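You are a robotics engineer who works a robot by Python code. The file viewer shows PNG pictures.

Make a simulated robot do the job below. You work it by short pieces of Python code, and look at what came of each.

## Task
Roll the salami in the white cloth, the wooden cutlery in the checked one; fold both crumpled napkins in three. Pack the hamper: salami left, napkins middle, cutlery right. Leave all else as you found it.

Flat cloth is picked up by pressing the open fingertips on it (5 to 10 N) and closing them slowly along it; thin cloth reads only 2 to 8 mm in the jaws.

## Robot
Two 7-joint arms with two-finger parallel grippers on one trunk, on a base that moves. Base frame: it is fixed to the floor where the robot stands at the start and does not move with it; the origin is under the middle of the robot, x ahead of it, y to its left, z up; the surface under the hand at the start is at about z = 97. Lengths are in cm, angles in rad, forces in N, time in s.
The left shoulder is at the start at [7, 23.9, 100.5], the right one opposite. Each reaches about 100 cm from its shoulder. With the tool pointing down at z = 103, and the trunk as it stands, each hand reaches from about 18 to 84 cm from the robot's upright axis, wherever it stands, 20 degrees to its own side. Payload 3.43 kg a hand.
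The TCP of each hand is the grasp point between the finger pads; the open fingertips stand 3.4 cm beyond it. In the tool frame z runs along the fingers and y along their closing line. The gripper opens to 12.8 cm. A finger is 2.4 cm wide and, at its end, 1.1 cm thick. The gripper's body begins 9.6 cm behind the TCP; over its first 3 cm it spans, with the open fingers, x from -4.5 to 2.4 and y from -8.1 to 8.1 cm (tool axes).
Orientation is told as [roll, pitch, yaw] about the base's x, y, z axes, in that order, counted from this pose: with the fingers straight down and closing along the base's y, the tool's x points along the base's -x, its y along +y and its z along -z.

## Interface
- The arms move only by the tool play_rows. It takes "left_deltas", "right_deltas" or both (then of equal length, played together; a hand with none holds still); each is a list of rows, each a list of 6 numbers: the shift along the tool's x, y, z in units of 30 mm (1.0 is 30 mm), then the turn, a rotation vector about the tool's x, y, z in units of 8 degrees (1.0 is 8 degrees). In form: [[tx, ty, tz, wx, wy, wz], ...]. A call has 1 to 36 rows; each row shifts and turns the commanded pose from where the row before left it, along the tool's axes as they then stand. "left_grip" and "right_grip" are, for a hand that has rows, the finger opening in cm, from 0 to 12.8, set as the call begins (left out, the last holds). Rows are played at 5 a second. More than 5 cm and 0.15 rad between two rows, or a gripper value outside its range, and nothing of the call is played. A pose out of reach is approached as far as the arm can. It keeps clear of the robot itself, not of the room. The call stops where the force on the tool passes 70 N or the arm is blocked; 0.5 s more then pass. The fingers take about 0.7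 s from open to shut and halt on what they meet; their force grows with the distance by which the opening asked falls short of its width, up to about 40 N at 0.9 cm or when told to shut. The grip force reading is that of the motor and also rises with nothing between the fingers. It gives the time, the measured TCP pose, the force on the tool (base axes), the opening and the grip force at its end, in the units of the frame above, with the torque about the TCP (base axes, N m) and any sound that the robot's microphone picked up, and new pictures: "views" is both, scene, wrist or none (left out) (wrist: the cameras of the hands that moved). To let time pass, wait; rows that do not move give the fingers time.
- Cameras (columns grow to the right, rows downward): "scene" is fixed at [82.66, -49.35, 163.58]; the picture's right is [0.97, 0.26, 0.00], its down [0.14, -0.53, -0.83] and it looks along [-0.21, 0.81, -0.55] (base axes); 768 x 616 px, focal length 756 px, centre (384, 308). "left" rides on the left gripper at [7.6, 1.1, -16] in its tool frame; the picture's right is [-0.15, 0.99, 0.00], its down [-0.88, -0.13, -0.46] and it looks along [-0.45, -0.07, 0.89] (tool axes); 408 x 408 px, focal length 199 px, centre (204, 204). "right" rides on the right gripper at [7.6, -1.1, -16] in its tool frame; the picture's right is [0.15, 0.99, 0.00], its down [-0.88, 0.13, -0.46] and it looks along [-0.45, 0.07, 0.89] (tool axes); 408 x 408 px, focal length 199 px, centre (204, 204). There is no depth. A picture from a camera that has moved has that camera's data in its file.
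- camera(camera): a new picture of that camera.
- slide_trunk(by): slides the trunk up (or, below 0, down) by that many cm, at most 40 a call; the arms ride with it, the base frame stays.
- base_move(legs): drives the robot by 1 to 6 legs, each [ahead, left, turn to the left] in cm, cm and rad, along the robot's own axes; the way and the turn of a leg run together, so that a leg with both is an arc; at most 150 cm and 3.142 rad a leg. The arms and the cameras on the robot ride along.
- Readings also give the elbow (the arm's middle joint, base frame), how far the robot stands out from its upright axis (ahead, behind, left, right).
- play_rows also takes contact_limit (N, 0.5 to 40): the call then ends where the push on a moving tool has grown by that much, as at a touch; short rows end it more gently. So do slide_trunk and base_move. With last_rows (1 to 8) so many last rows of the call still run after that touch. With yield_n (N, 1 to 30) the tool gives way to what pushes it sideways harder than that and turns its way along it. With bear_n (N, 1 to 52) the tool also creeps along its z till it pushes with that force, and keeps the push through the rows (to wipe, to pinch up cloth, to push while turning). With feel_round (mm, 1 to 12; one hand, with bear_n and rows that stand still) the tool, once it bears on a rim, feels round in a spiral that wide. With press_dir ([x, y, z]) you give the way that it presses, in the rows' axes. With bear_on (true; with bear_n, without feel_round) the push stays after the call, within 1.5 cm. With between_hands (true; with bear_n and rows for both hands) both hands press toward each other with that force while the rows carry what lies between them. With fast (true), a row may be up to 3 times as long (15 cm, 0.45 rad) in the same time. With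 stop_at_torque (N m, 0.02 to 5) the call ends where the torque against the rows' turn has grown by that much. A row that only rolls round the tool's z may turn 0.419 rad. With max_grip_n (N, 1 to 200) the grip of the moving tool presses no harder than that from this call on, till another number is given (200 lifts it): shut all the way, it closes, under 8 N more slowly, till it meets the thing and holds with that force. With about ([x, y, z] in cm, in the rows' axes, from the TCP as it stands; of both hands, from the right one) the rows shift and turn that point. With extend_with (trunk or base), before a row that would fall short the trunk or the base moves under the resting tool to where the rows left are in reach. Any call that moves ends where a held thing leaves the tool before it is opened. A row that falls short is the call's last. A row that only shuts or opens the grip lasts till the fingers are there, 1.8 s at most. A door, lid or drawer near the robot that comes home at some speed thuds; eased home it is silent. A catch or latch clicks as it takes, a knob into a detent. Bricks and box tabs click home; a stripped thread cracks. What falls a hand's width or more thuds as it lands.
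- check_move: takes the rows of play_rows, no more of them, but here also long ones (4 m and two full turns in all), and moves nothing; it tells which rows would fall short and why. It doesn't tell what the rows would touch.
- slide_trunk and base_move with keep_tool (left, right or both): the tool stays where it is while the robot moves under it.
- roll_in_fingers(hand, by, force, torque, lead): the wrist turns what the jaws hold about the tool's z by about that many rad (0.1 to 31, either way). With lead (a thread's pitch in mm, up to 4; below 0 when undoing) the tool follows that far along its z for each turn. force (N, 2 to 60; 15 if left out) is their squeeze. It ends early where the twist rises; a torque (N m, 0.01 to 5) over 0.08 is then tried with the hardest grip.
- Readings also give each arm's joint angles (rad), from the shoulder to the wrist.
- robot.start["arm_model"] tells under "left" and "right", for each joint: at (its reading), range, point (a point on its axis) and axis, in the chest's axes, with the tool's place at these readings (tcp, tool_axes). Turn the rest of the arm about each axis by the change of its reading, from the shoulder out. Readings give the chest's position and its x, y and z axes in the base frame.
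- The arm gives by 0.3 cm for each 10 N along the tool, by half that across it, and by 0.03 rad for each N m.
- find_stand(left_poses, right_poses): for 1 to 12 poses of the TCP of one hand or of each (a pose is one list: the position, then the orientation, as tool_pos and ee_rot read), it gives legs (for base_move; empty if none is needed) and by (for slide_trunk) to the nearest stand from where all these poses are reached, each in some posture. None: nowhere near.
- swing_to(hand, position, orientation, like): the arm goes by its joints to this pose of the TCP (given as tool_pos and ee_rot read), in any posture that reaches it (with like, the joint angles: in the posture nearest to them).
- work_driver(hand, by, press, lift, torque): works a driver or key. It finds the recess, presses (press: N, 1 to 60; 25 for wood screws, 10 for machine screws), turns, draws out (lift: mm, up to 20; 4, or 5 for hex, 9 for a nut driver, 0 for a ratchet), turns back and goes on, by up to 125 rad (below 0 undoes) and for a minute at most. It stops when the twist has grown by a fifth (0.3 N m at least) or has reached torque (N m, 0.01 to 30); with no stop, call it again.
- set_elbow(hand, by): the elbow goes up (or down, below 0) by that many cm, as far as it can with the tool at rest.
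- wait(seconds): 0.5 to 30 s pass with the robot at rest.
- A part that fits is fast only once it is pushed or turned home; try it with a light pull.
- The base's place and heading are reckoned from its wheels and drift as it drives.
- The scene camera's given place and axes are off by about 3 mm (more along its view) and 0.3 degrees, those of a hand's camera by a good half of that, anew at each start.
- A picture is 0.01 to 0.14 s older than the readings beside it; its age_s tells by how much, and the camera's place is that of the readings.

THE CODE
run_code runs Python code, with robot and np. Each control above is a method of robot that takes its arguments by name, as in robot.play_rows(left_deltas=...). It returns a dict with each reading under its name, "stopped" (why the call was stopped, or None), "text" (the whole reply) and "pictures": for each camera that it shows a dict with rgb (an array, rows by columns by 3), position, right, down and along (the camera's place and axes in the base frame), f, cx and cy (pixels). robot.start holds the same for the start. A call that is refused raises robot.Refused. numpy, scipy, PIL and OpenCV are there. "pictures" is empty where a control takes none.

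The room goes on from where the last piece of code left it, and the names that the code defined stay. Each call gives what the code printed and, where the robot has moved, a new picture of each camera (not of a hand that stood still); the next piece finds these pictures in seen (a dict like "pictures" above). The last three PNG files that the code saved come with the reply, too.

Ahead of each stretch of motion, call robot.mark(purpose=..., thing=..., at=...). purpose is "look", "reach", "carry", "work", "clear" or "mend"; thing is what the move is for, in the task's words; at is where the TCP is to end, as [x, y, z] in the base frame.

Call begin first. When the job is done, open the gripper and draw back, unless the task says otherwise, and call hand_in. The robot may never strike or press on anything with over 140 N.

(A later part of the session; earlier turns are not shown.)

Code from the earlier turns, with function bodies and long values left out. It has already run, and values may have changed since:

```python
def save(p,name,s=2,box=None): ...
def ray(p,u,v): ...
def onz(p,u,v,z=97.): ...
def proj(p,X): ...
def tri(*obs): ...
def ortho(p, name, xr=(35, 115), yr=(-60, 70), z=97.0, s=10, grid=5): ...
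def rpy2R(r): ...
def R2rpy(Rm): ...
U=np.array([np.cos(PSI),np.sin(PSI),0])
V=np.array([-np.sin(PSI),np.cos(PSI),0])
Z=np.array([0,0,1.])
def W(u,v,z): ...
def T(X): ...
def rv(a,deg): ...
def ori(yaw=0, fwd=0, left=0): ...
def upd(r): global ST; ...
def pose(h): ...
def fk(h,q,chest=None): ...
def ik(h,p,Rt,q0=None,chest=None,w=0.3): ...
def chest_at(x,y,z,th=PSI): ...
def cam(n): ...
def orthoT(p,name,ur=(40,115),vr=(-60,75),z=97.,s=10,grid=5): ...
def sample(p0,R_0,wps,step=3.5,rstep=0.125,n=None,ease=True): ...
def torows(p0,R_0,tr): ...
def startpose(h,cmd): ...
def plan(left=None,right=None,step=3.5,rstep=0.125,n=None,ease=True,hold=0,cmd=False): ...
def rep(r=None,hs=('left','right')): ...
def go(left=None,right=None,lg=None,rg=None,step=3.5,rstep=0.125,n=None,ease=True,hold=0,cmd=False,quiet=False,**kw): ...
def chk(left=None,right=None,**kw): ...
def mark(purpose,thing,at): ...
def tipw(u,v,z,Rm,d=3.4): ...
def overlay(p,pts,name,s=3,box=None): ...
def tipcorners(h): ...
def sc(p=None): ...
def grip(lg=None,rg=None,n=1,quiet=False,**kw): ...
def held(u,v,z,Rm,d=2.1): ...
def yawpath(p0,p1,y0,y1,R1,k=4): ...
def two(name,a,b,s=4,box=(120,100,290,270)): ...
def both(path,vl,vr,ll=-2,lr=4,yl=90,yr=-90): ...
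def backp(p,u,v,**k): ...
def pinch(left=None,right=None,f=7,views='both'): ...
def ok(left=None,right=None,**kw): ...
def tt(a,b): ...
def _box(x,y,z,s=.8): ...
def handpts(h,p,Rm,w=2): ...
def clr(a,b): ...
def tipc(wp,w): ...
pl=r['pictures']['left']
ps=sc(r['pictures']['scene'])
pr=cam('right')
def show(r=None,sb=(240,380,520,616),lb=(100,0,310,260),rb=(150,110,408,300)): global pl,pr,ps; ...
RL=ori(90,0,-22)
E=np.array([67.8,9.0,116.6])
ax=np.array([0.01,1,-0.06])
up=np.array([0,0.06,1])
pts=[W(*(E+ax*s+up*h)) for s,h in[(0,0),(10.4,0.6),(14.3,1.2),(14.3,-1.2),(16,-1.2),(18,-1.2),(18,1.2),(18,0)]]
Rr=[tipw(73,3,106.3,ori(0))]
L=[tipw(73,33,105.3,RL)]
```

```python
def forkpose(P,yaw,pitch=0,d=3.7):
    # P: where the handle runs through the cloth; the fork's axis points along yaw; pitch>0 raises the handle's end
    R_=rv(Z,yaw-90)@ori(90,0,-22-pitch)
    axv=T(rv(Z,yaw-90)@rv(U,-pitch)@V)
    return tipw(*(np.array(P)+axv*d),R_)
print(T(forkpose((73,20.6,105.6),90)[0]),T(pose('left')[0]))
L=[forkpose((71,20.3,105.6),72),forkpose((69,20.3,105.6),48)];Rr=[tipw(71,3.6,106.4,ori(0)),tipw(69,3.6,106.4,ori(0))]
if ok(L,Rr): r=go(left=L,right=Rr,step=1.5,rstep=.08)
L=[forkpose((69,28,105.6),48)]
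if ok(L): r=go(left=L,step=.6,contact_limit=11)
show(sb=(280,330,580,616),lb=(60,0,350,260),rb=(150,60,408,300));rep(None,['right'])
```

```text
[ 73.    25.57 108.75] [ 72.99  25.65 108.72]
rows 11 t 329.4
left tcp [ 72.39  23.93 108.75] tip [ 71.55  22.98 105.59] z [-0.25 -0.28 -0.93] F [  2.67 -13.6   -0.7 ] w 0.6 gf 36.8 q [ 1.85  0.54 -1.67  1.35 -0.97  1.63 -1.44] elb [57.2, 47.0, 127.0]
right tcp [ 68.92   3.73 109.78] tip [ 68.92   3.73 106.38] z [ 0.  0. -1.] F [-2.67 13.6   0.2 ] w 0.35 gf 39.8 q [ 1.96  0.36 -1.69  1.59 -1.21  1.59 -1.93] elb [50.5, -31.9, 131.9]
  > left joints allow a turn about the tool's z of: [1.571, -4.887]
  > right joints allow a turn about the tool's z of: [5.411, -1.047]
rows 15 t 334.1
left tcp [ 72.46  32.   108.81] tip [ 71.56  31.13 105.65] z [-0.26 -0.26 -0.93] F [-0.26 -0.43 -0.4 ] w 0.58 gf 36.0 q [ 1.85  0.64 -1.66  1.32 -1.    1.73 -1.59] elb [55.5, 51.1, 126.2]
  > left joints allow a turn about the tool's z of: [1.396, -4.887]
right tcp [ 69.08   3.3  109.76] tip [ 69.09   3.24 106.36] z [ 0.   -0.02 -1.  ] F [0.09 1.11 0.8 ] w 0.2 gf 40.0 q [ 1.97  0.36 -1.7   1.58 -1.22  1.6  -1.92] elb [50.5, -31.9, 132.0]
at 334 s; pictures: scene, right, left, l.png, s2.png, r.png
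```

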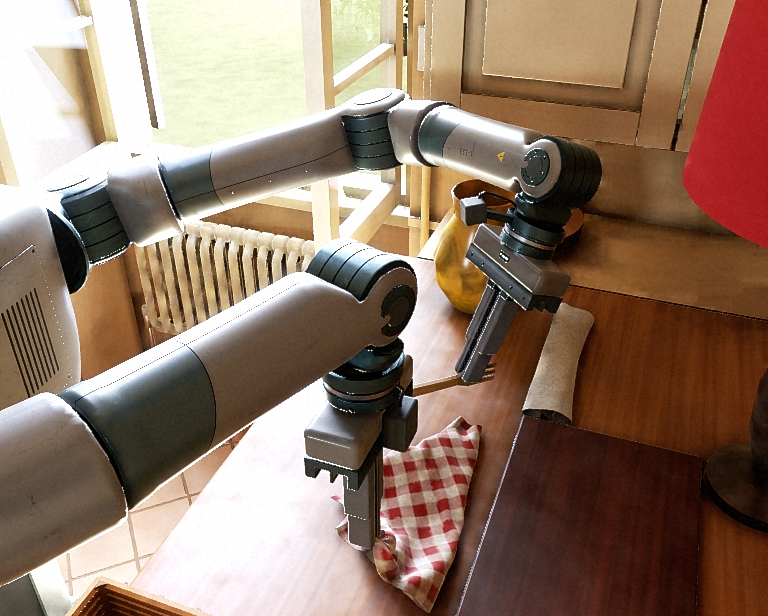

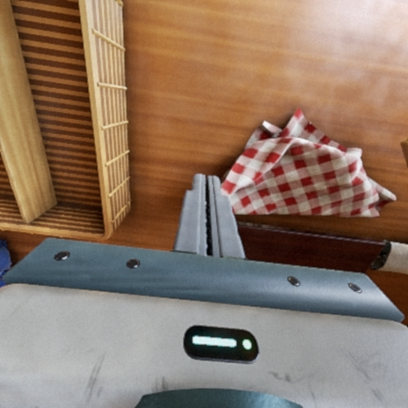

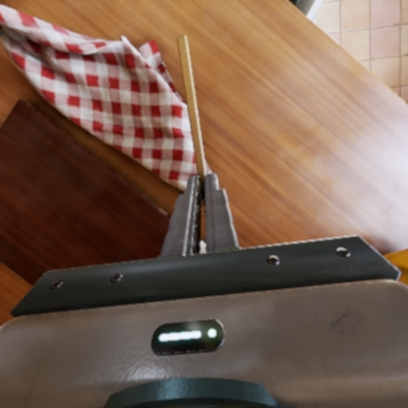

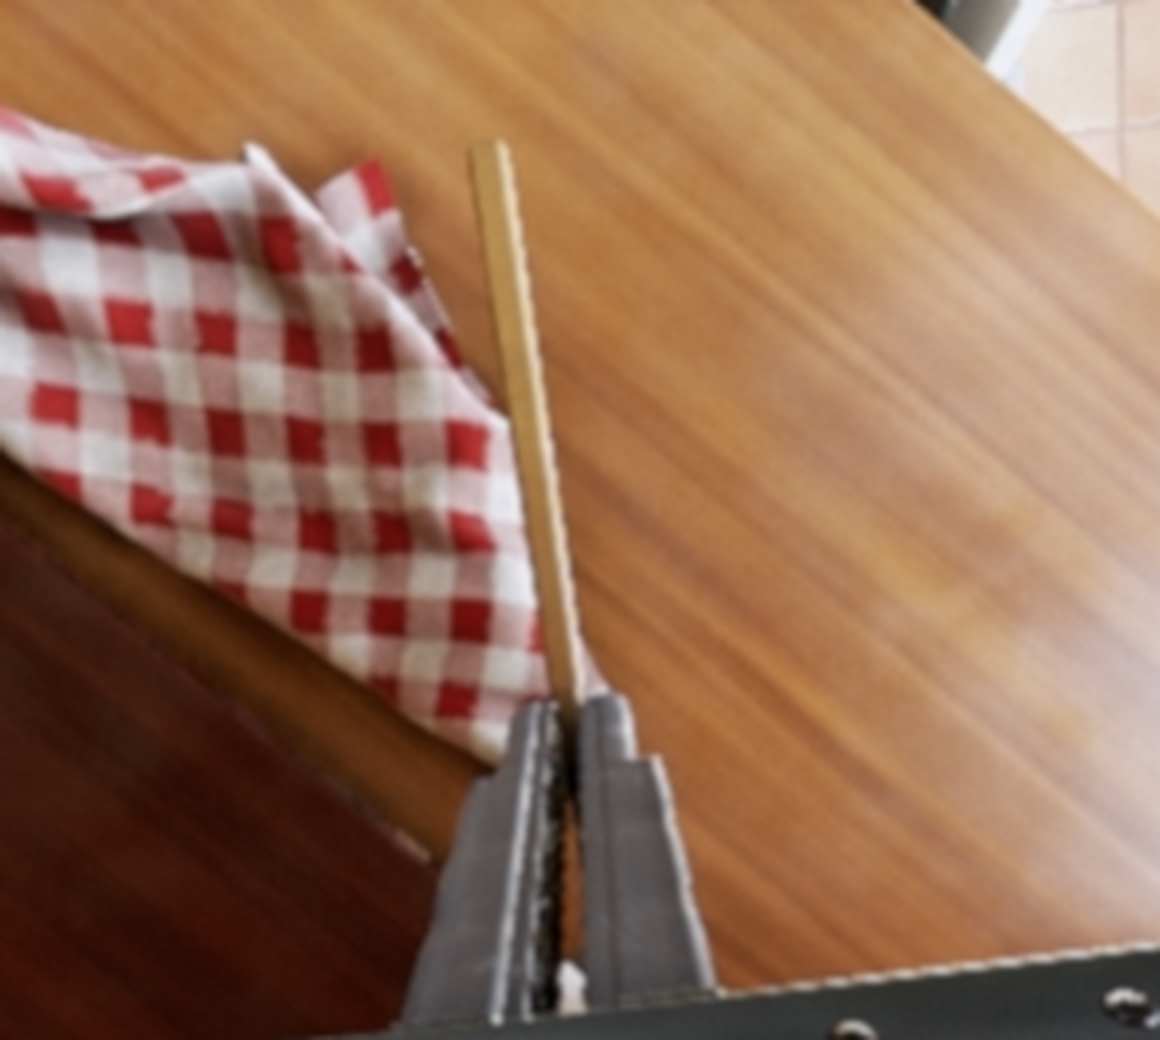

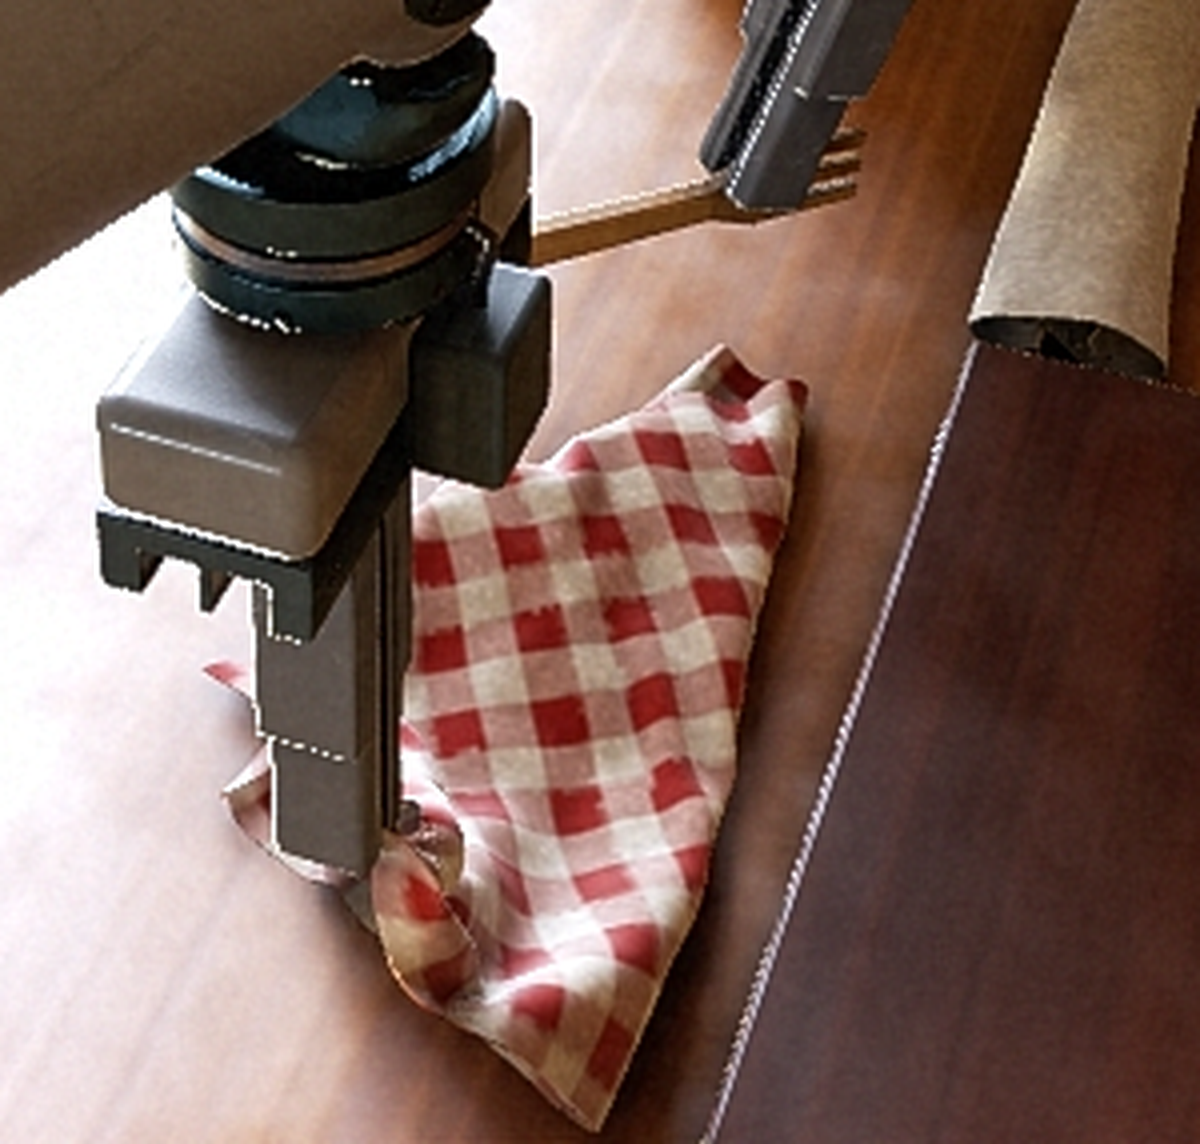

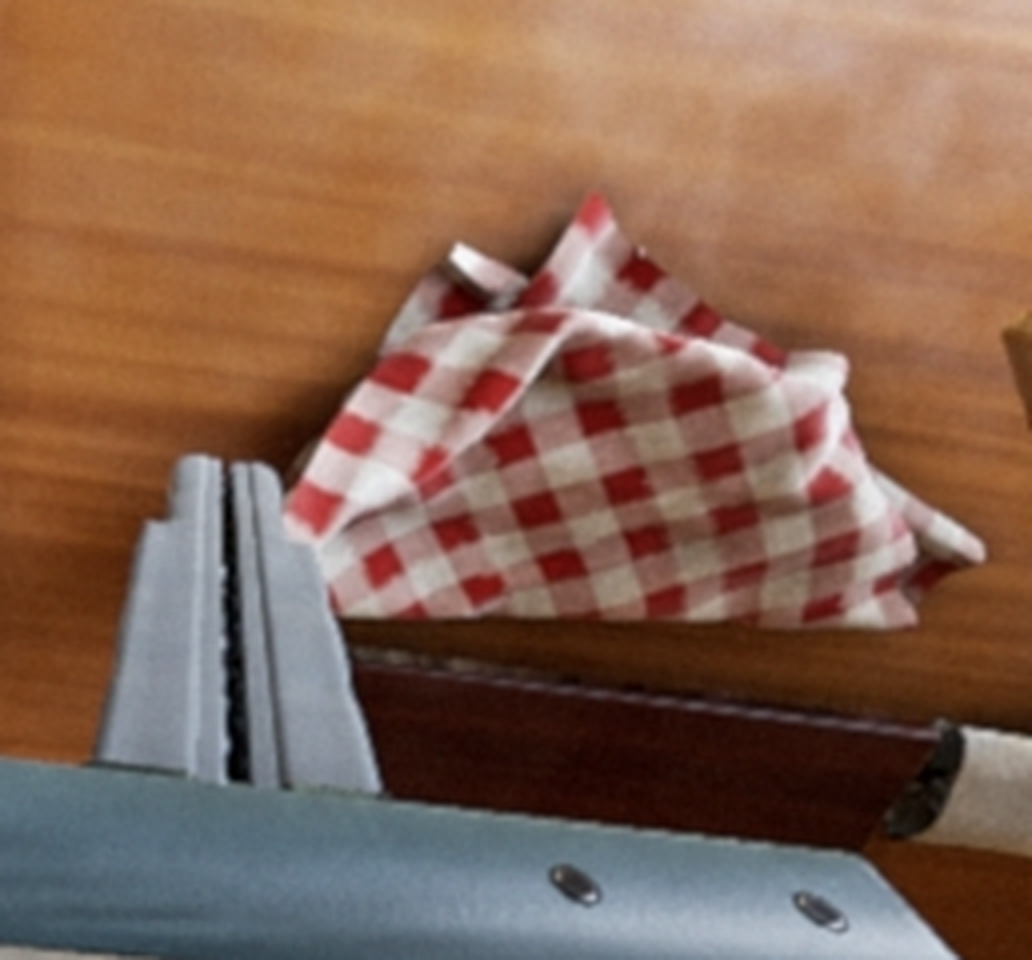

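```python
print(tt((pl,154.5,40),(pr,298.7,108.5)),tt((ps,331,497),(pr,298.7,108.5)))
save(pr,'r.png',10,(240,95,370,190))
save(pl,'l.png',10,(80,20,200,130))
orthoT(pr,'o.png',(50,82),(-6,34),97.6,28,2)
```

```text
(array([60.74, 13.82, 98.18]), 0.12) (array([60.61, 14.28, 97.19]), 0.01)
at 334 s; pictures: r.png, l.png, o.png
```

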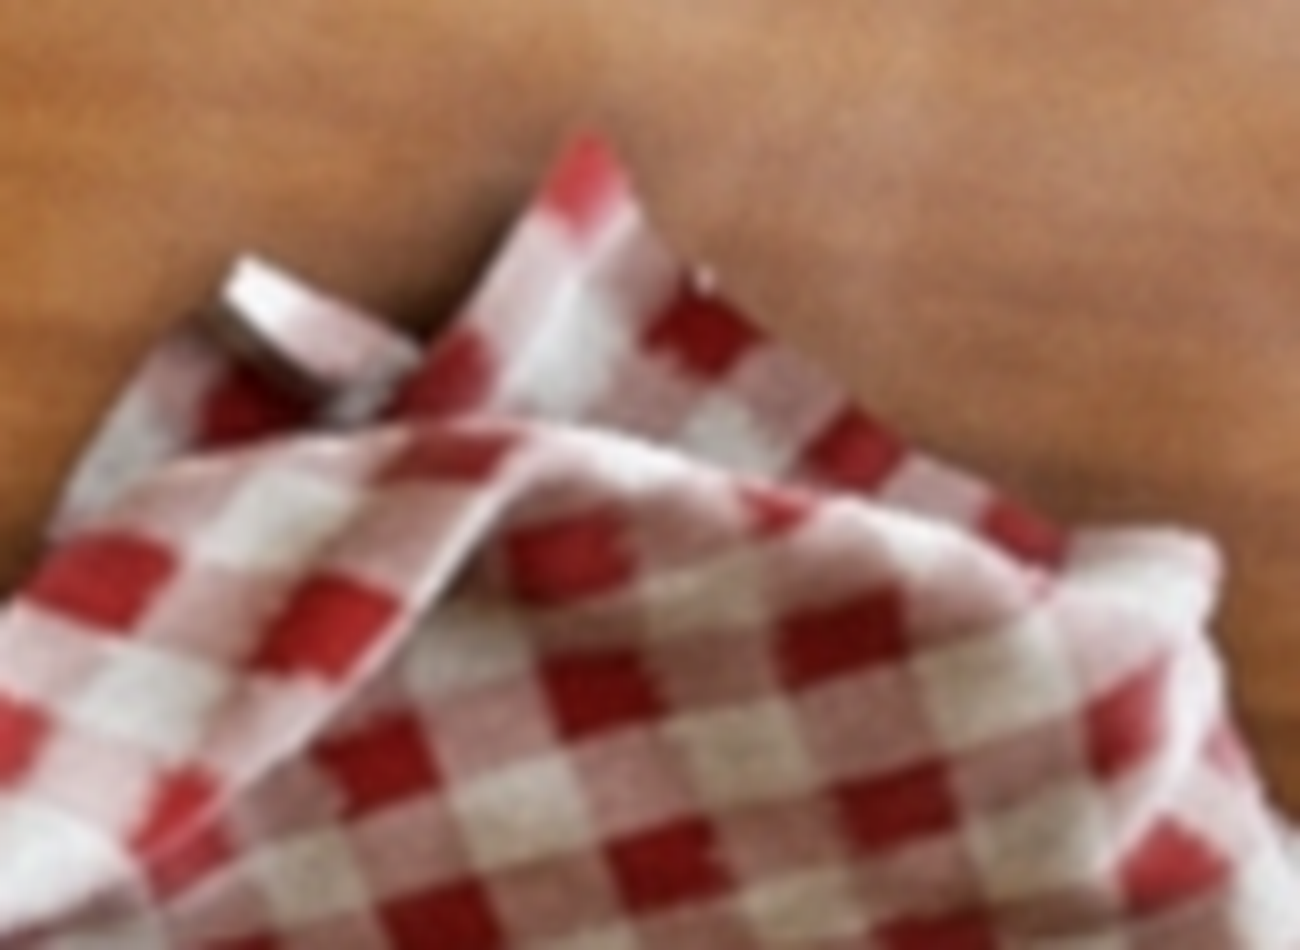

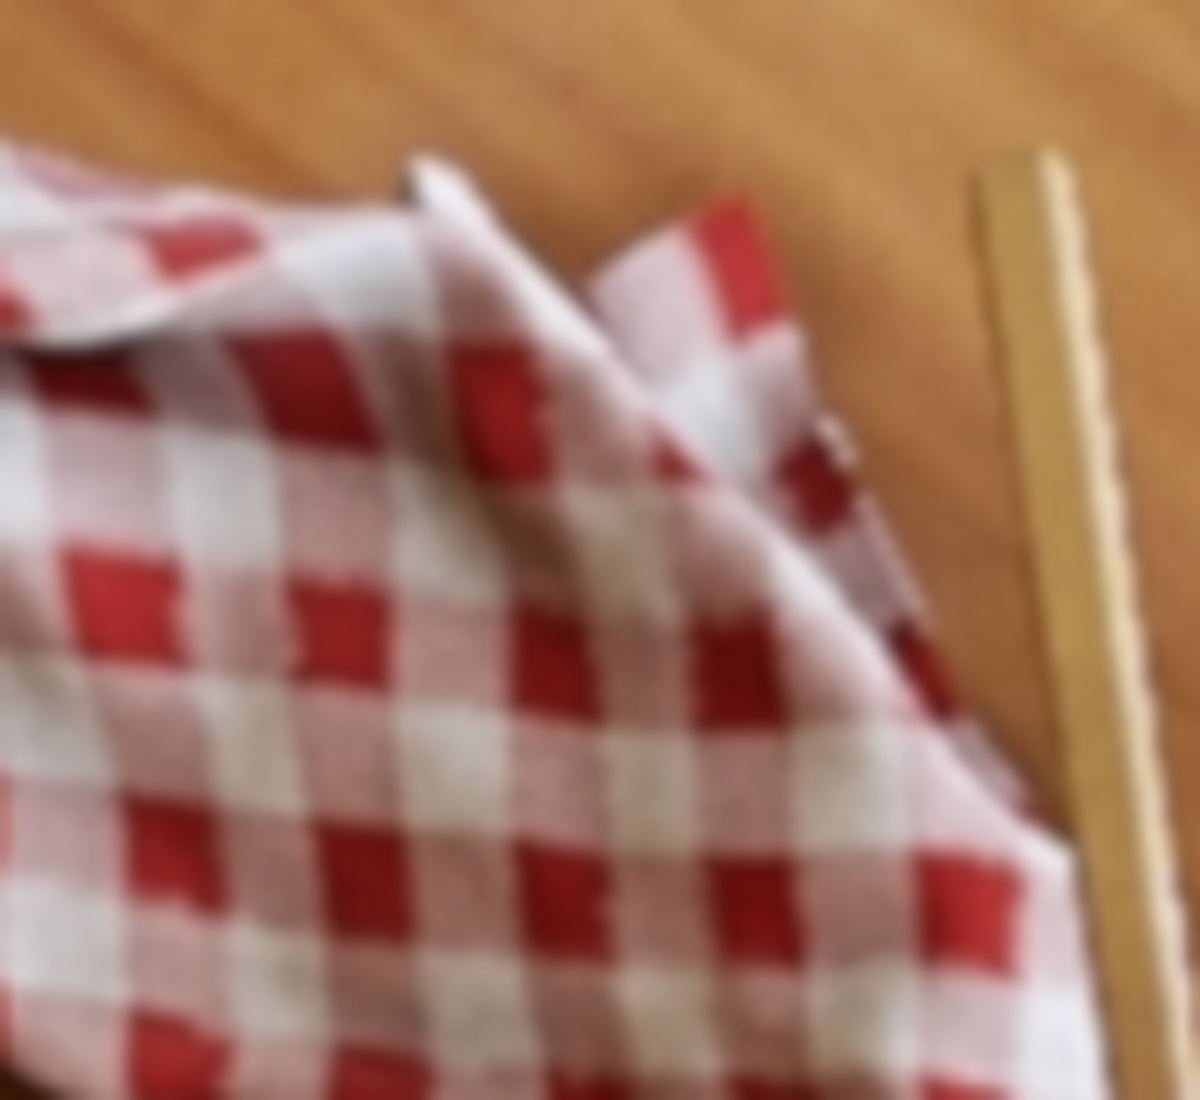

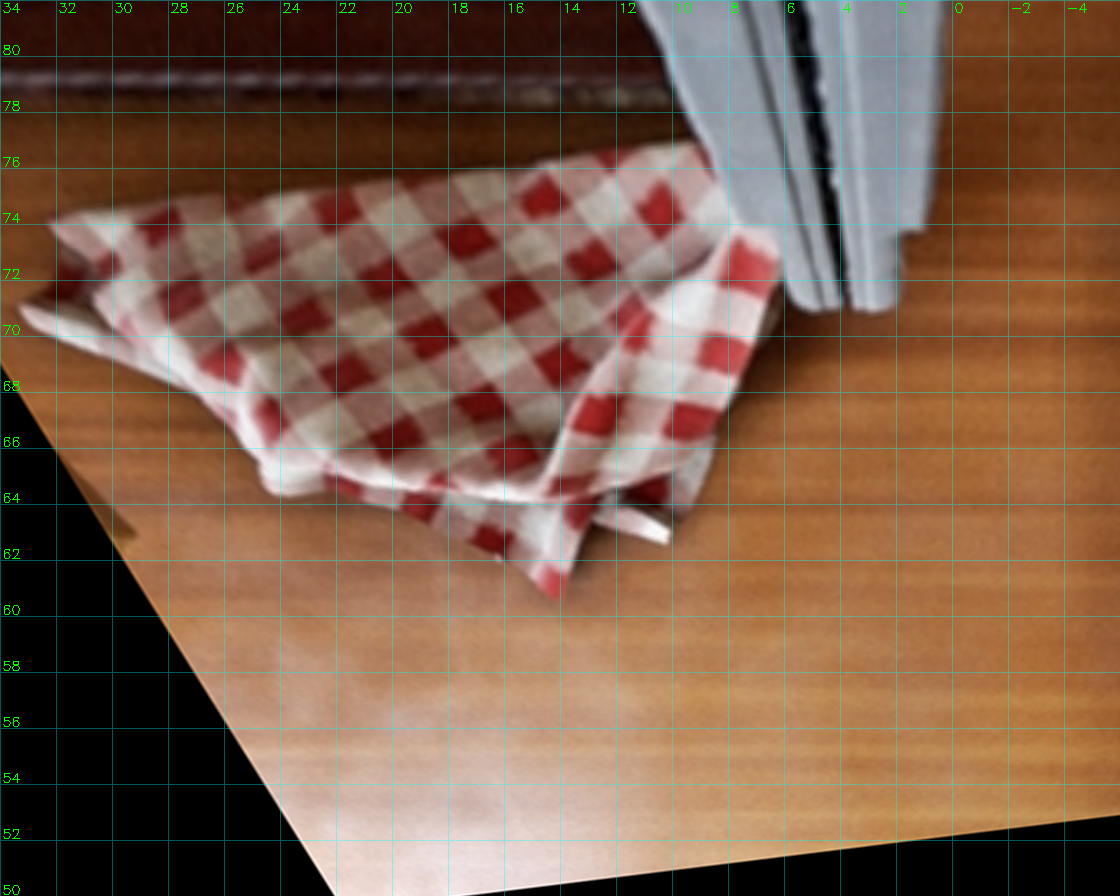

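```python
Rs=rv(V,20)@ori(90,0,-20)
Rt=ori(0,0,22)
oc=ori(112)
print(clr(tipw(61.6,14.35,97.2,oc),tipw(69,2,106.5,Rt)),clr(tipw(61.6,14.35,101,oc),tipw(69,2,106.5,Rt)),clr(tipw(51,25,99,Rs),tipw(69,2,106.5,Rt)))
mark('mend','wooden fork, set down',tipw(51,25,98.5,Rs)[0])
L=[tipw(58,28,104,rv(V,10)@ori(80,0,-20)),tipw(51,25,99.6,Rs)];Rr=[tipw(69,2.3,106.5,Rt)]
if ok(L,Rr):
    r=go(left=L,right=Rr)
    r=go(left=[tipw(51,25,98.45,Rs)],step=.5,contact_limit=3,views='both')
show(sb=(200,330,520,616),lb=(60,0,350,260),rb=(150,60,408,300))
```

```text
1.1304129423472182 0.600243730431775 18.562234808261223
rows 9 t 336.6
left tcp [ 51.99  26.12 102.62] tip [50.92 24.96 99.61] z [-0.32 -0.34 -0.88] F [ 0.35 -0.47 -1.5 ] w 0.58 gf 36.0 q [ 1.92  0.87 -1.81  2.1  -0.92  1.29 -0.41] elb [49.8, 59.5, 126.0]
right tcp [ 69.03   0.97 109.59] tip [ 69.02   2.25 106.44] z [-0.    0.38 -0.93] F [-1.47  0.66  1.3 ] w 0.2 gf 40.1 q [ 1.84  0.61 -1.56  1.7  -1.16  1.35 -2.04] elb [47.0, -41.3, 126.6]
  > left joints allow a turn about the tool's z of: [2.793, -3.84]
  > right joints allow a turn about the tool's z of: [5.585, -1.047]
rows 4 t 338.1
STOPPED stopped in row 4 (left hand): the force on the tool changed by as much as was asked; the commanded pose now lies on the row's line, as far along as the tool got
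left tcp [ 52.19  26.17 101.73] tip [51.08 25.   98.73] z [-0.33 -0.34 -0.88] F [-0.61  0.04 -0.5 ] w 0.58 gf 36.2 q [ 1.9   0.87 -1.81  2.09 -0.93  1.29 -0.41] elb [50.0, 59.5, 125.4]
  > left joints allow a turn about the tool's z of: [2.793, -3.84]
  > stopped in row 4 (left hand): the force on the tool changed by as much as was asked; the commanded pose now lies on the row's line, as far along as the tool got
at 338 s; pictures: scene, right, left, l.png, s2.png, r.png
```

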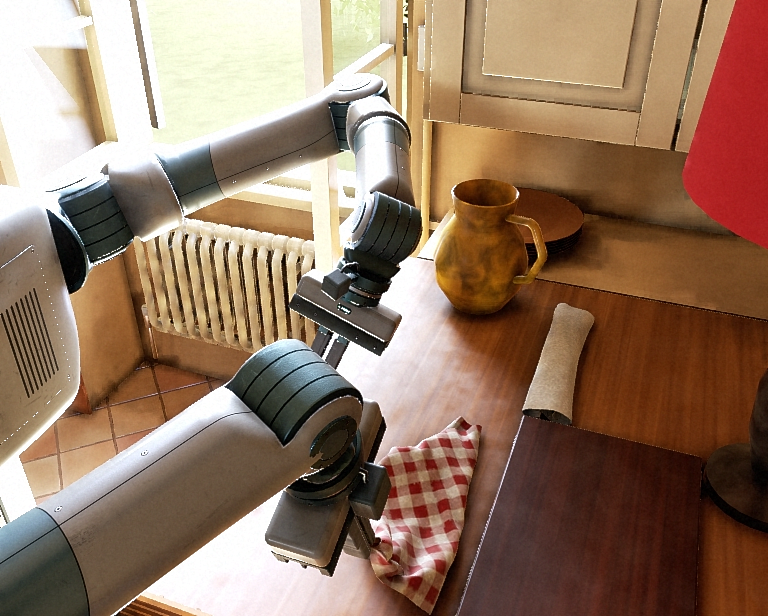

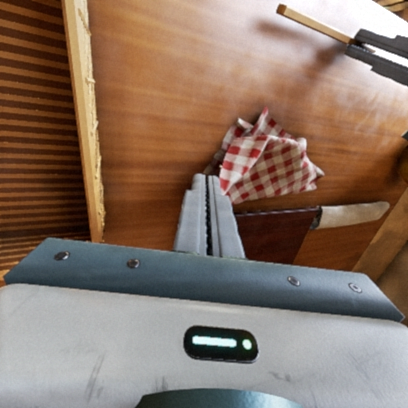

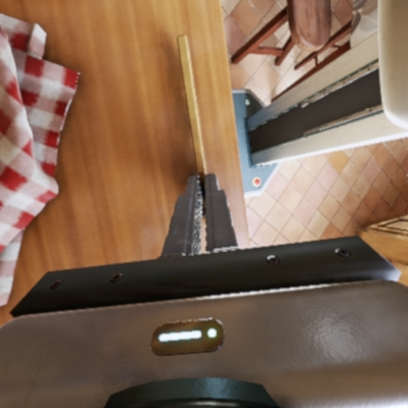

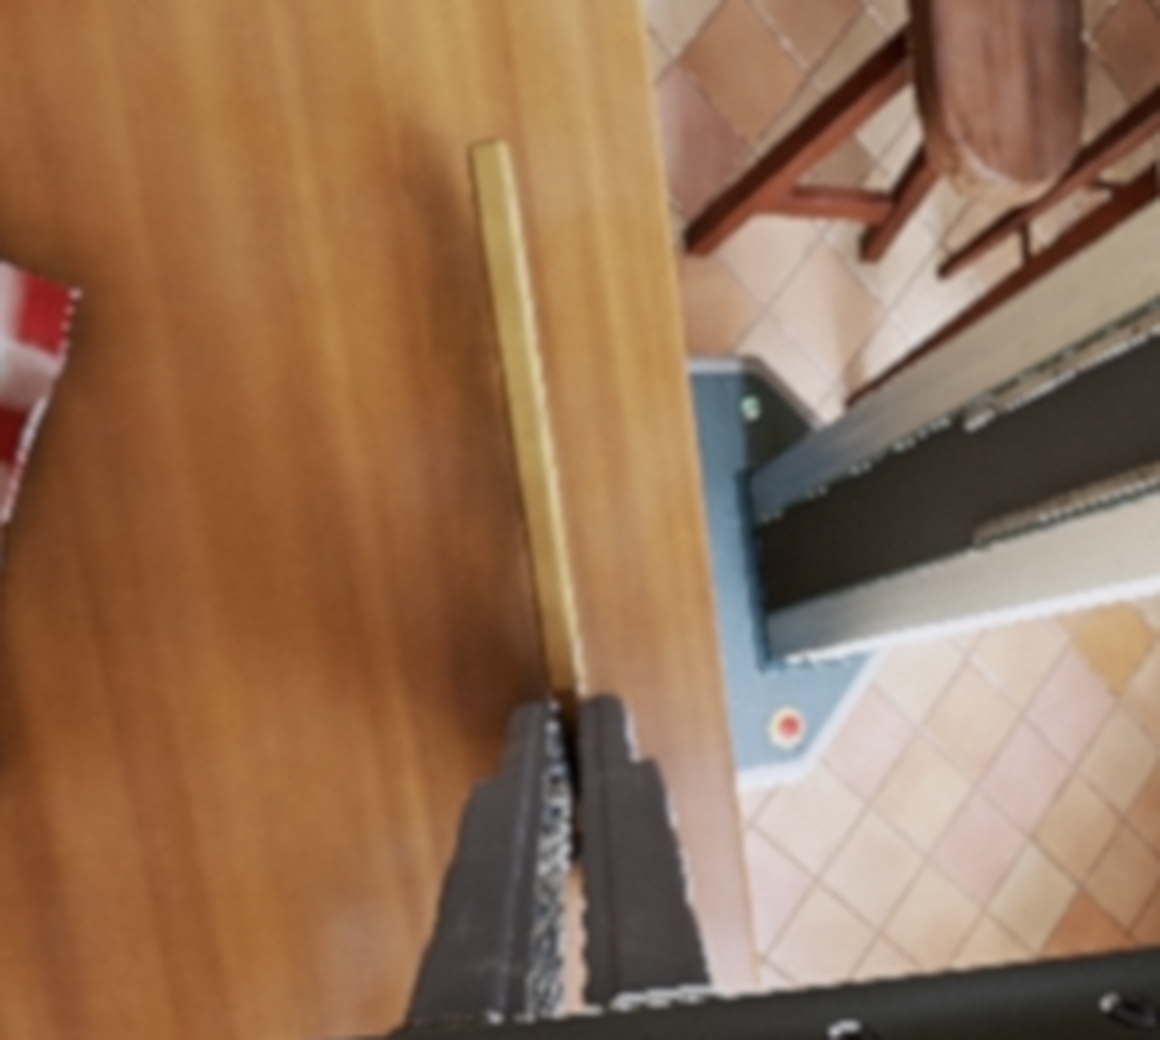

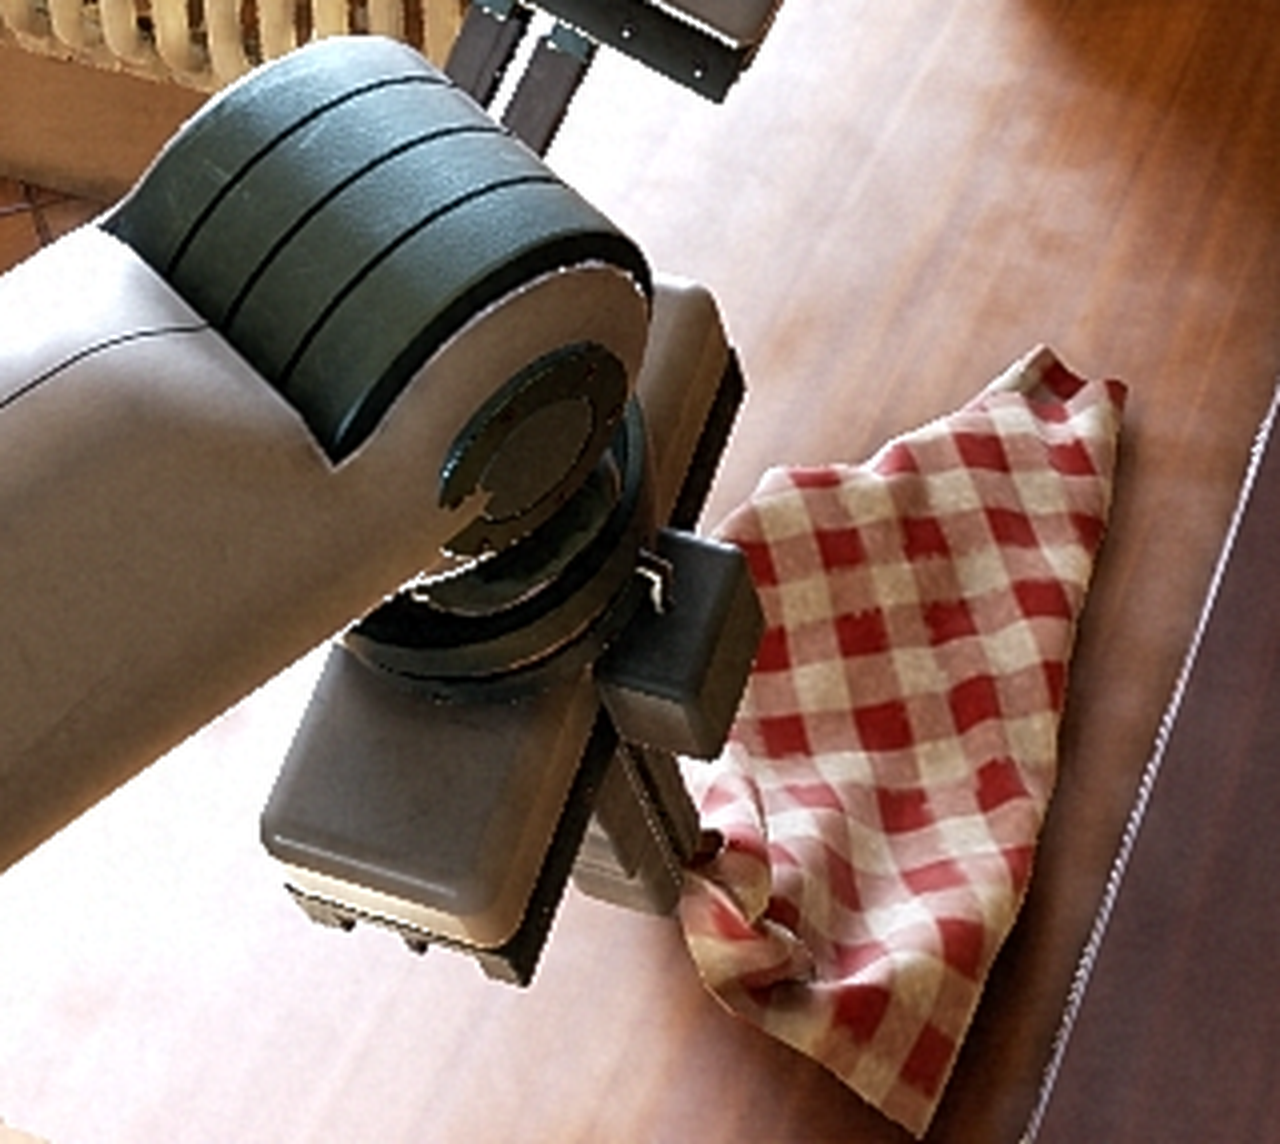

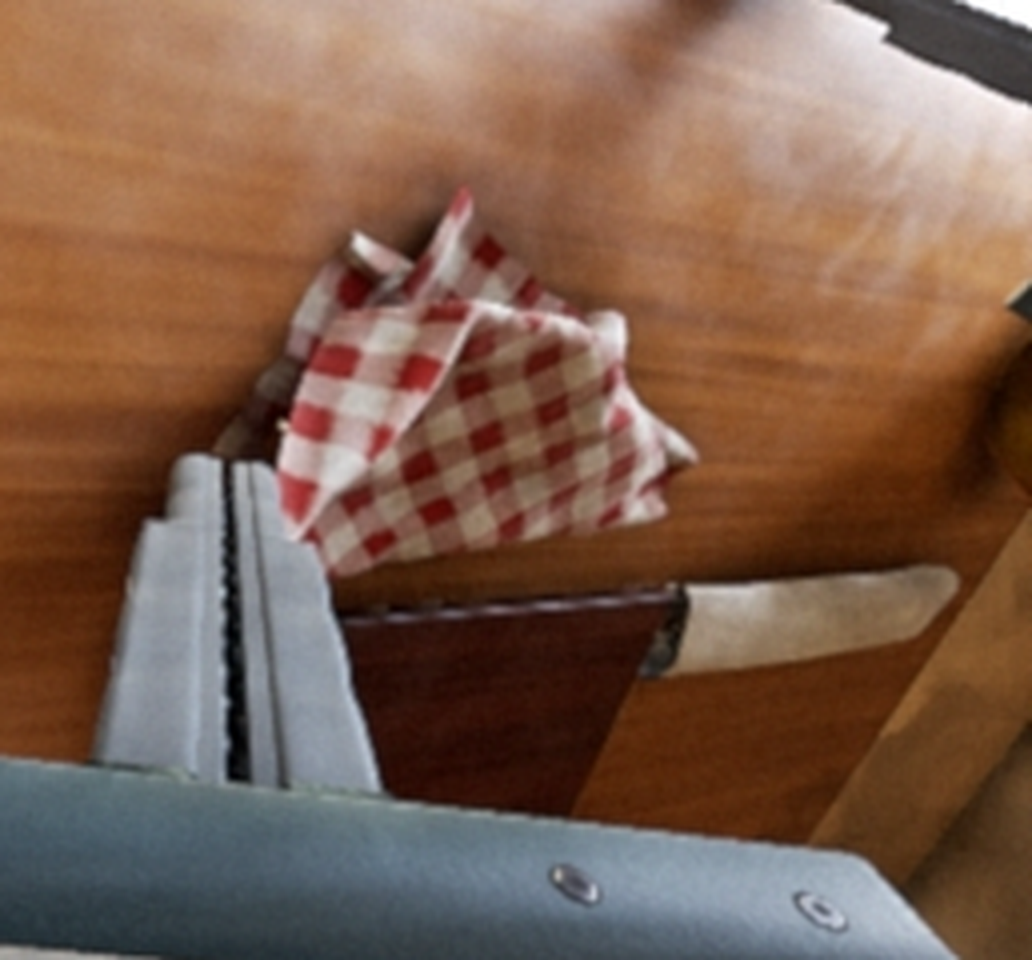

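```python
print(tt((pl,80,72.5),(pr,266,106.5)))
save(pl,'l.png',7,(0,0,110,220))
save(pr,'r.png',12,(215,95,315,170))
for yaw in(60,75,90,100,112):
  for tl in(0,-10):
    print(yaw,tl,round(clr(tipw(61.6,14.35,97.2,ori(yaw,0,tl)),pose('right')),1),round(clr(tipw(61.6,14.35,97.2,ori(yaw,0,tl)),tipw(70,0,108,ori(0,-10,25))),1))
```

```text
(array([60.58, 13.87, 98.26]), 0.02)
60 0 4.2 5.9
60 -10 6.7 8.4
75 0 5.8 7.5
75 -10 7.1 9.9
90 0 3.7 7.2
90 -10 4.8 9.4
100 0 1.9 5.9
100 -10 3.9 8.6
112 0 1.0 5.2
112 -10 4.0 8.4
at 338 s; pictures: l.png, r.png
```

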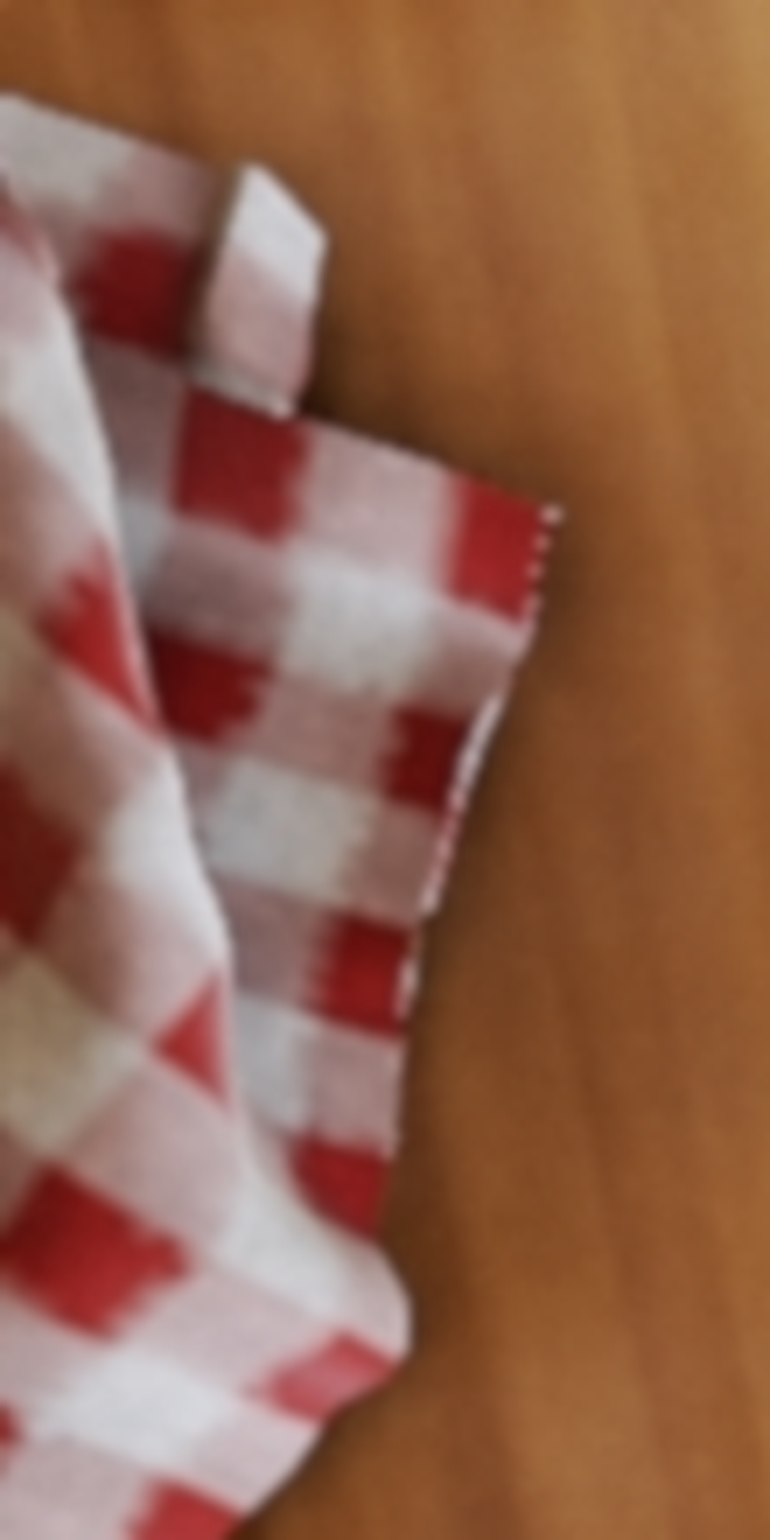

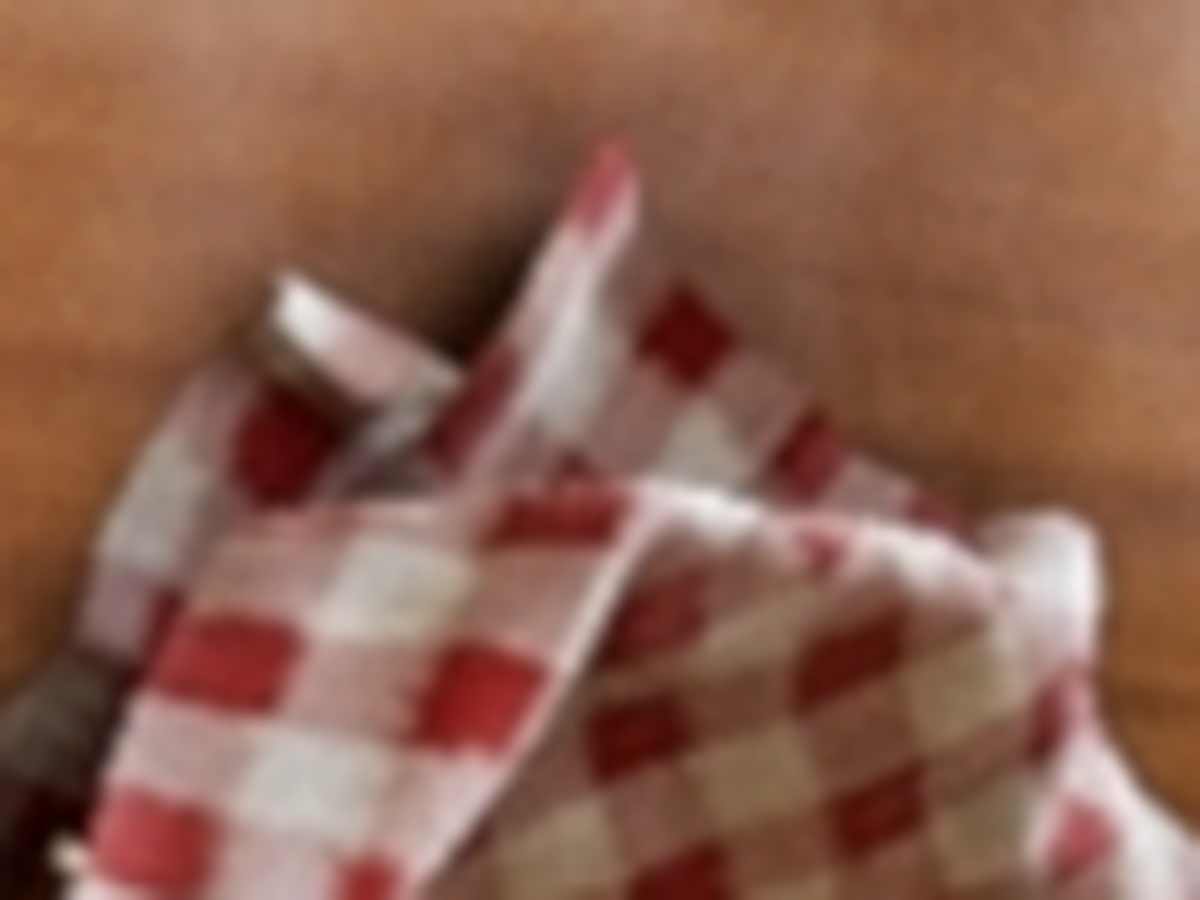

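```python
r=grip(lg=2.4,n=2,quiet=True)
oc=ori(104)
mark('mend','corner of the checked cloth',tipw(61.55,14.3,97.2,oc)[0])
L=[tipw(52.2,25.6,102,Rs),tipw(58,19,104,ori(98,-8,-8)),tipw(61.55,14.3,100.6,oc)];Rr=[tipw(69.5,1.5,107,ori(0,-12,26))]
print(clr(L[-1],Rr[-1]),clr(tipw(61.55,14.3,97.2,oc),Rr[-1]))
if ok(L,Rr): r=go(left=L,right=Rr,step=2.5)
show(sb=(200,330,520,616),lb=(60,40,350,260),rb=(150,60,408,300))
overlay(pl,tipc(tipw(61.55,14.3,98.2,oc),2.4),'l.png',7,(130,110,280,260))
```

```text
4.907241206590392 4.954805352426725
rows 10 t 342.5
left tcp [ 61.69  14.43 103.92] tip [ 61.69  14.45 100.52] z [ 0.  0. -1.] F [-0.19 -0.12  0.3 ] w 2.38 gf 0.1 q [ 2.06  0.38 -1.9   1.88 -1.18  1.32  0.06] elb [56.2, 40.7, 135.0]
right tcp [ 70.19   0.1  109.95] tip [ 69.51   1.58 106.97] z [-0.2   0.44 -0.88] F [-0.66 -0.47  1.6 ] w 0.2 gf 39.4 q [ 1.78  0.57 -1.52  1.49 -0.98  1.49 -2.19] elb [48.4, -39.9, 124.6]
  > left joints allow a turn about the tool's z of: [3.142, -3.491]
  > right joints allow a turn about the tool's z of: [5.76, -0.873]
at 342 s; pictures: scene, right, left, s2.png, r.png, l.png
```

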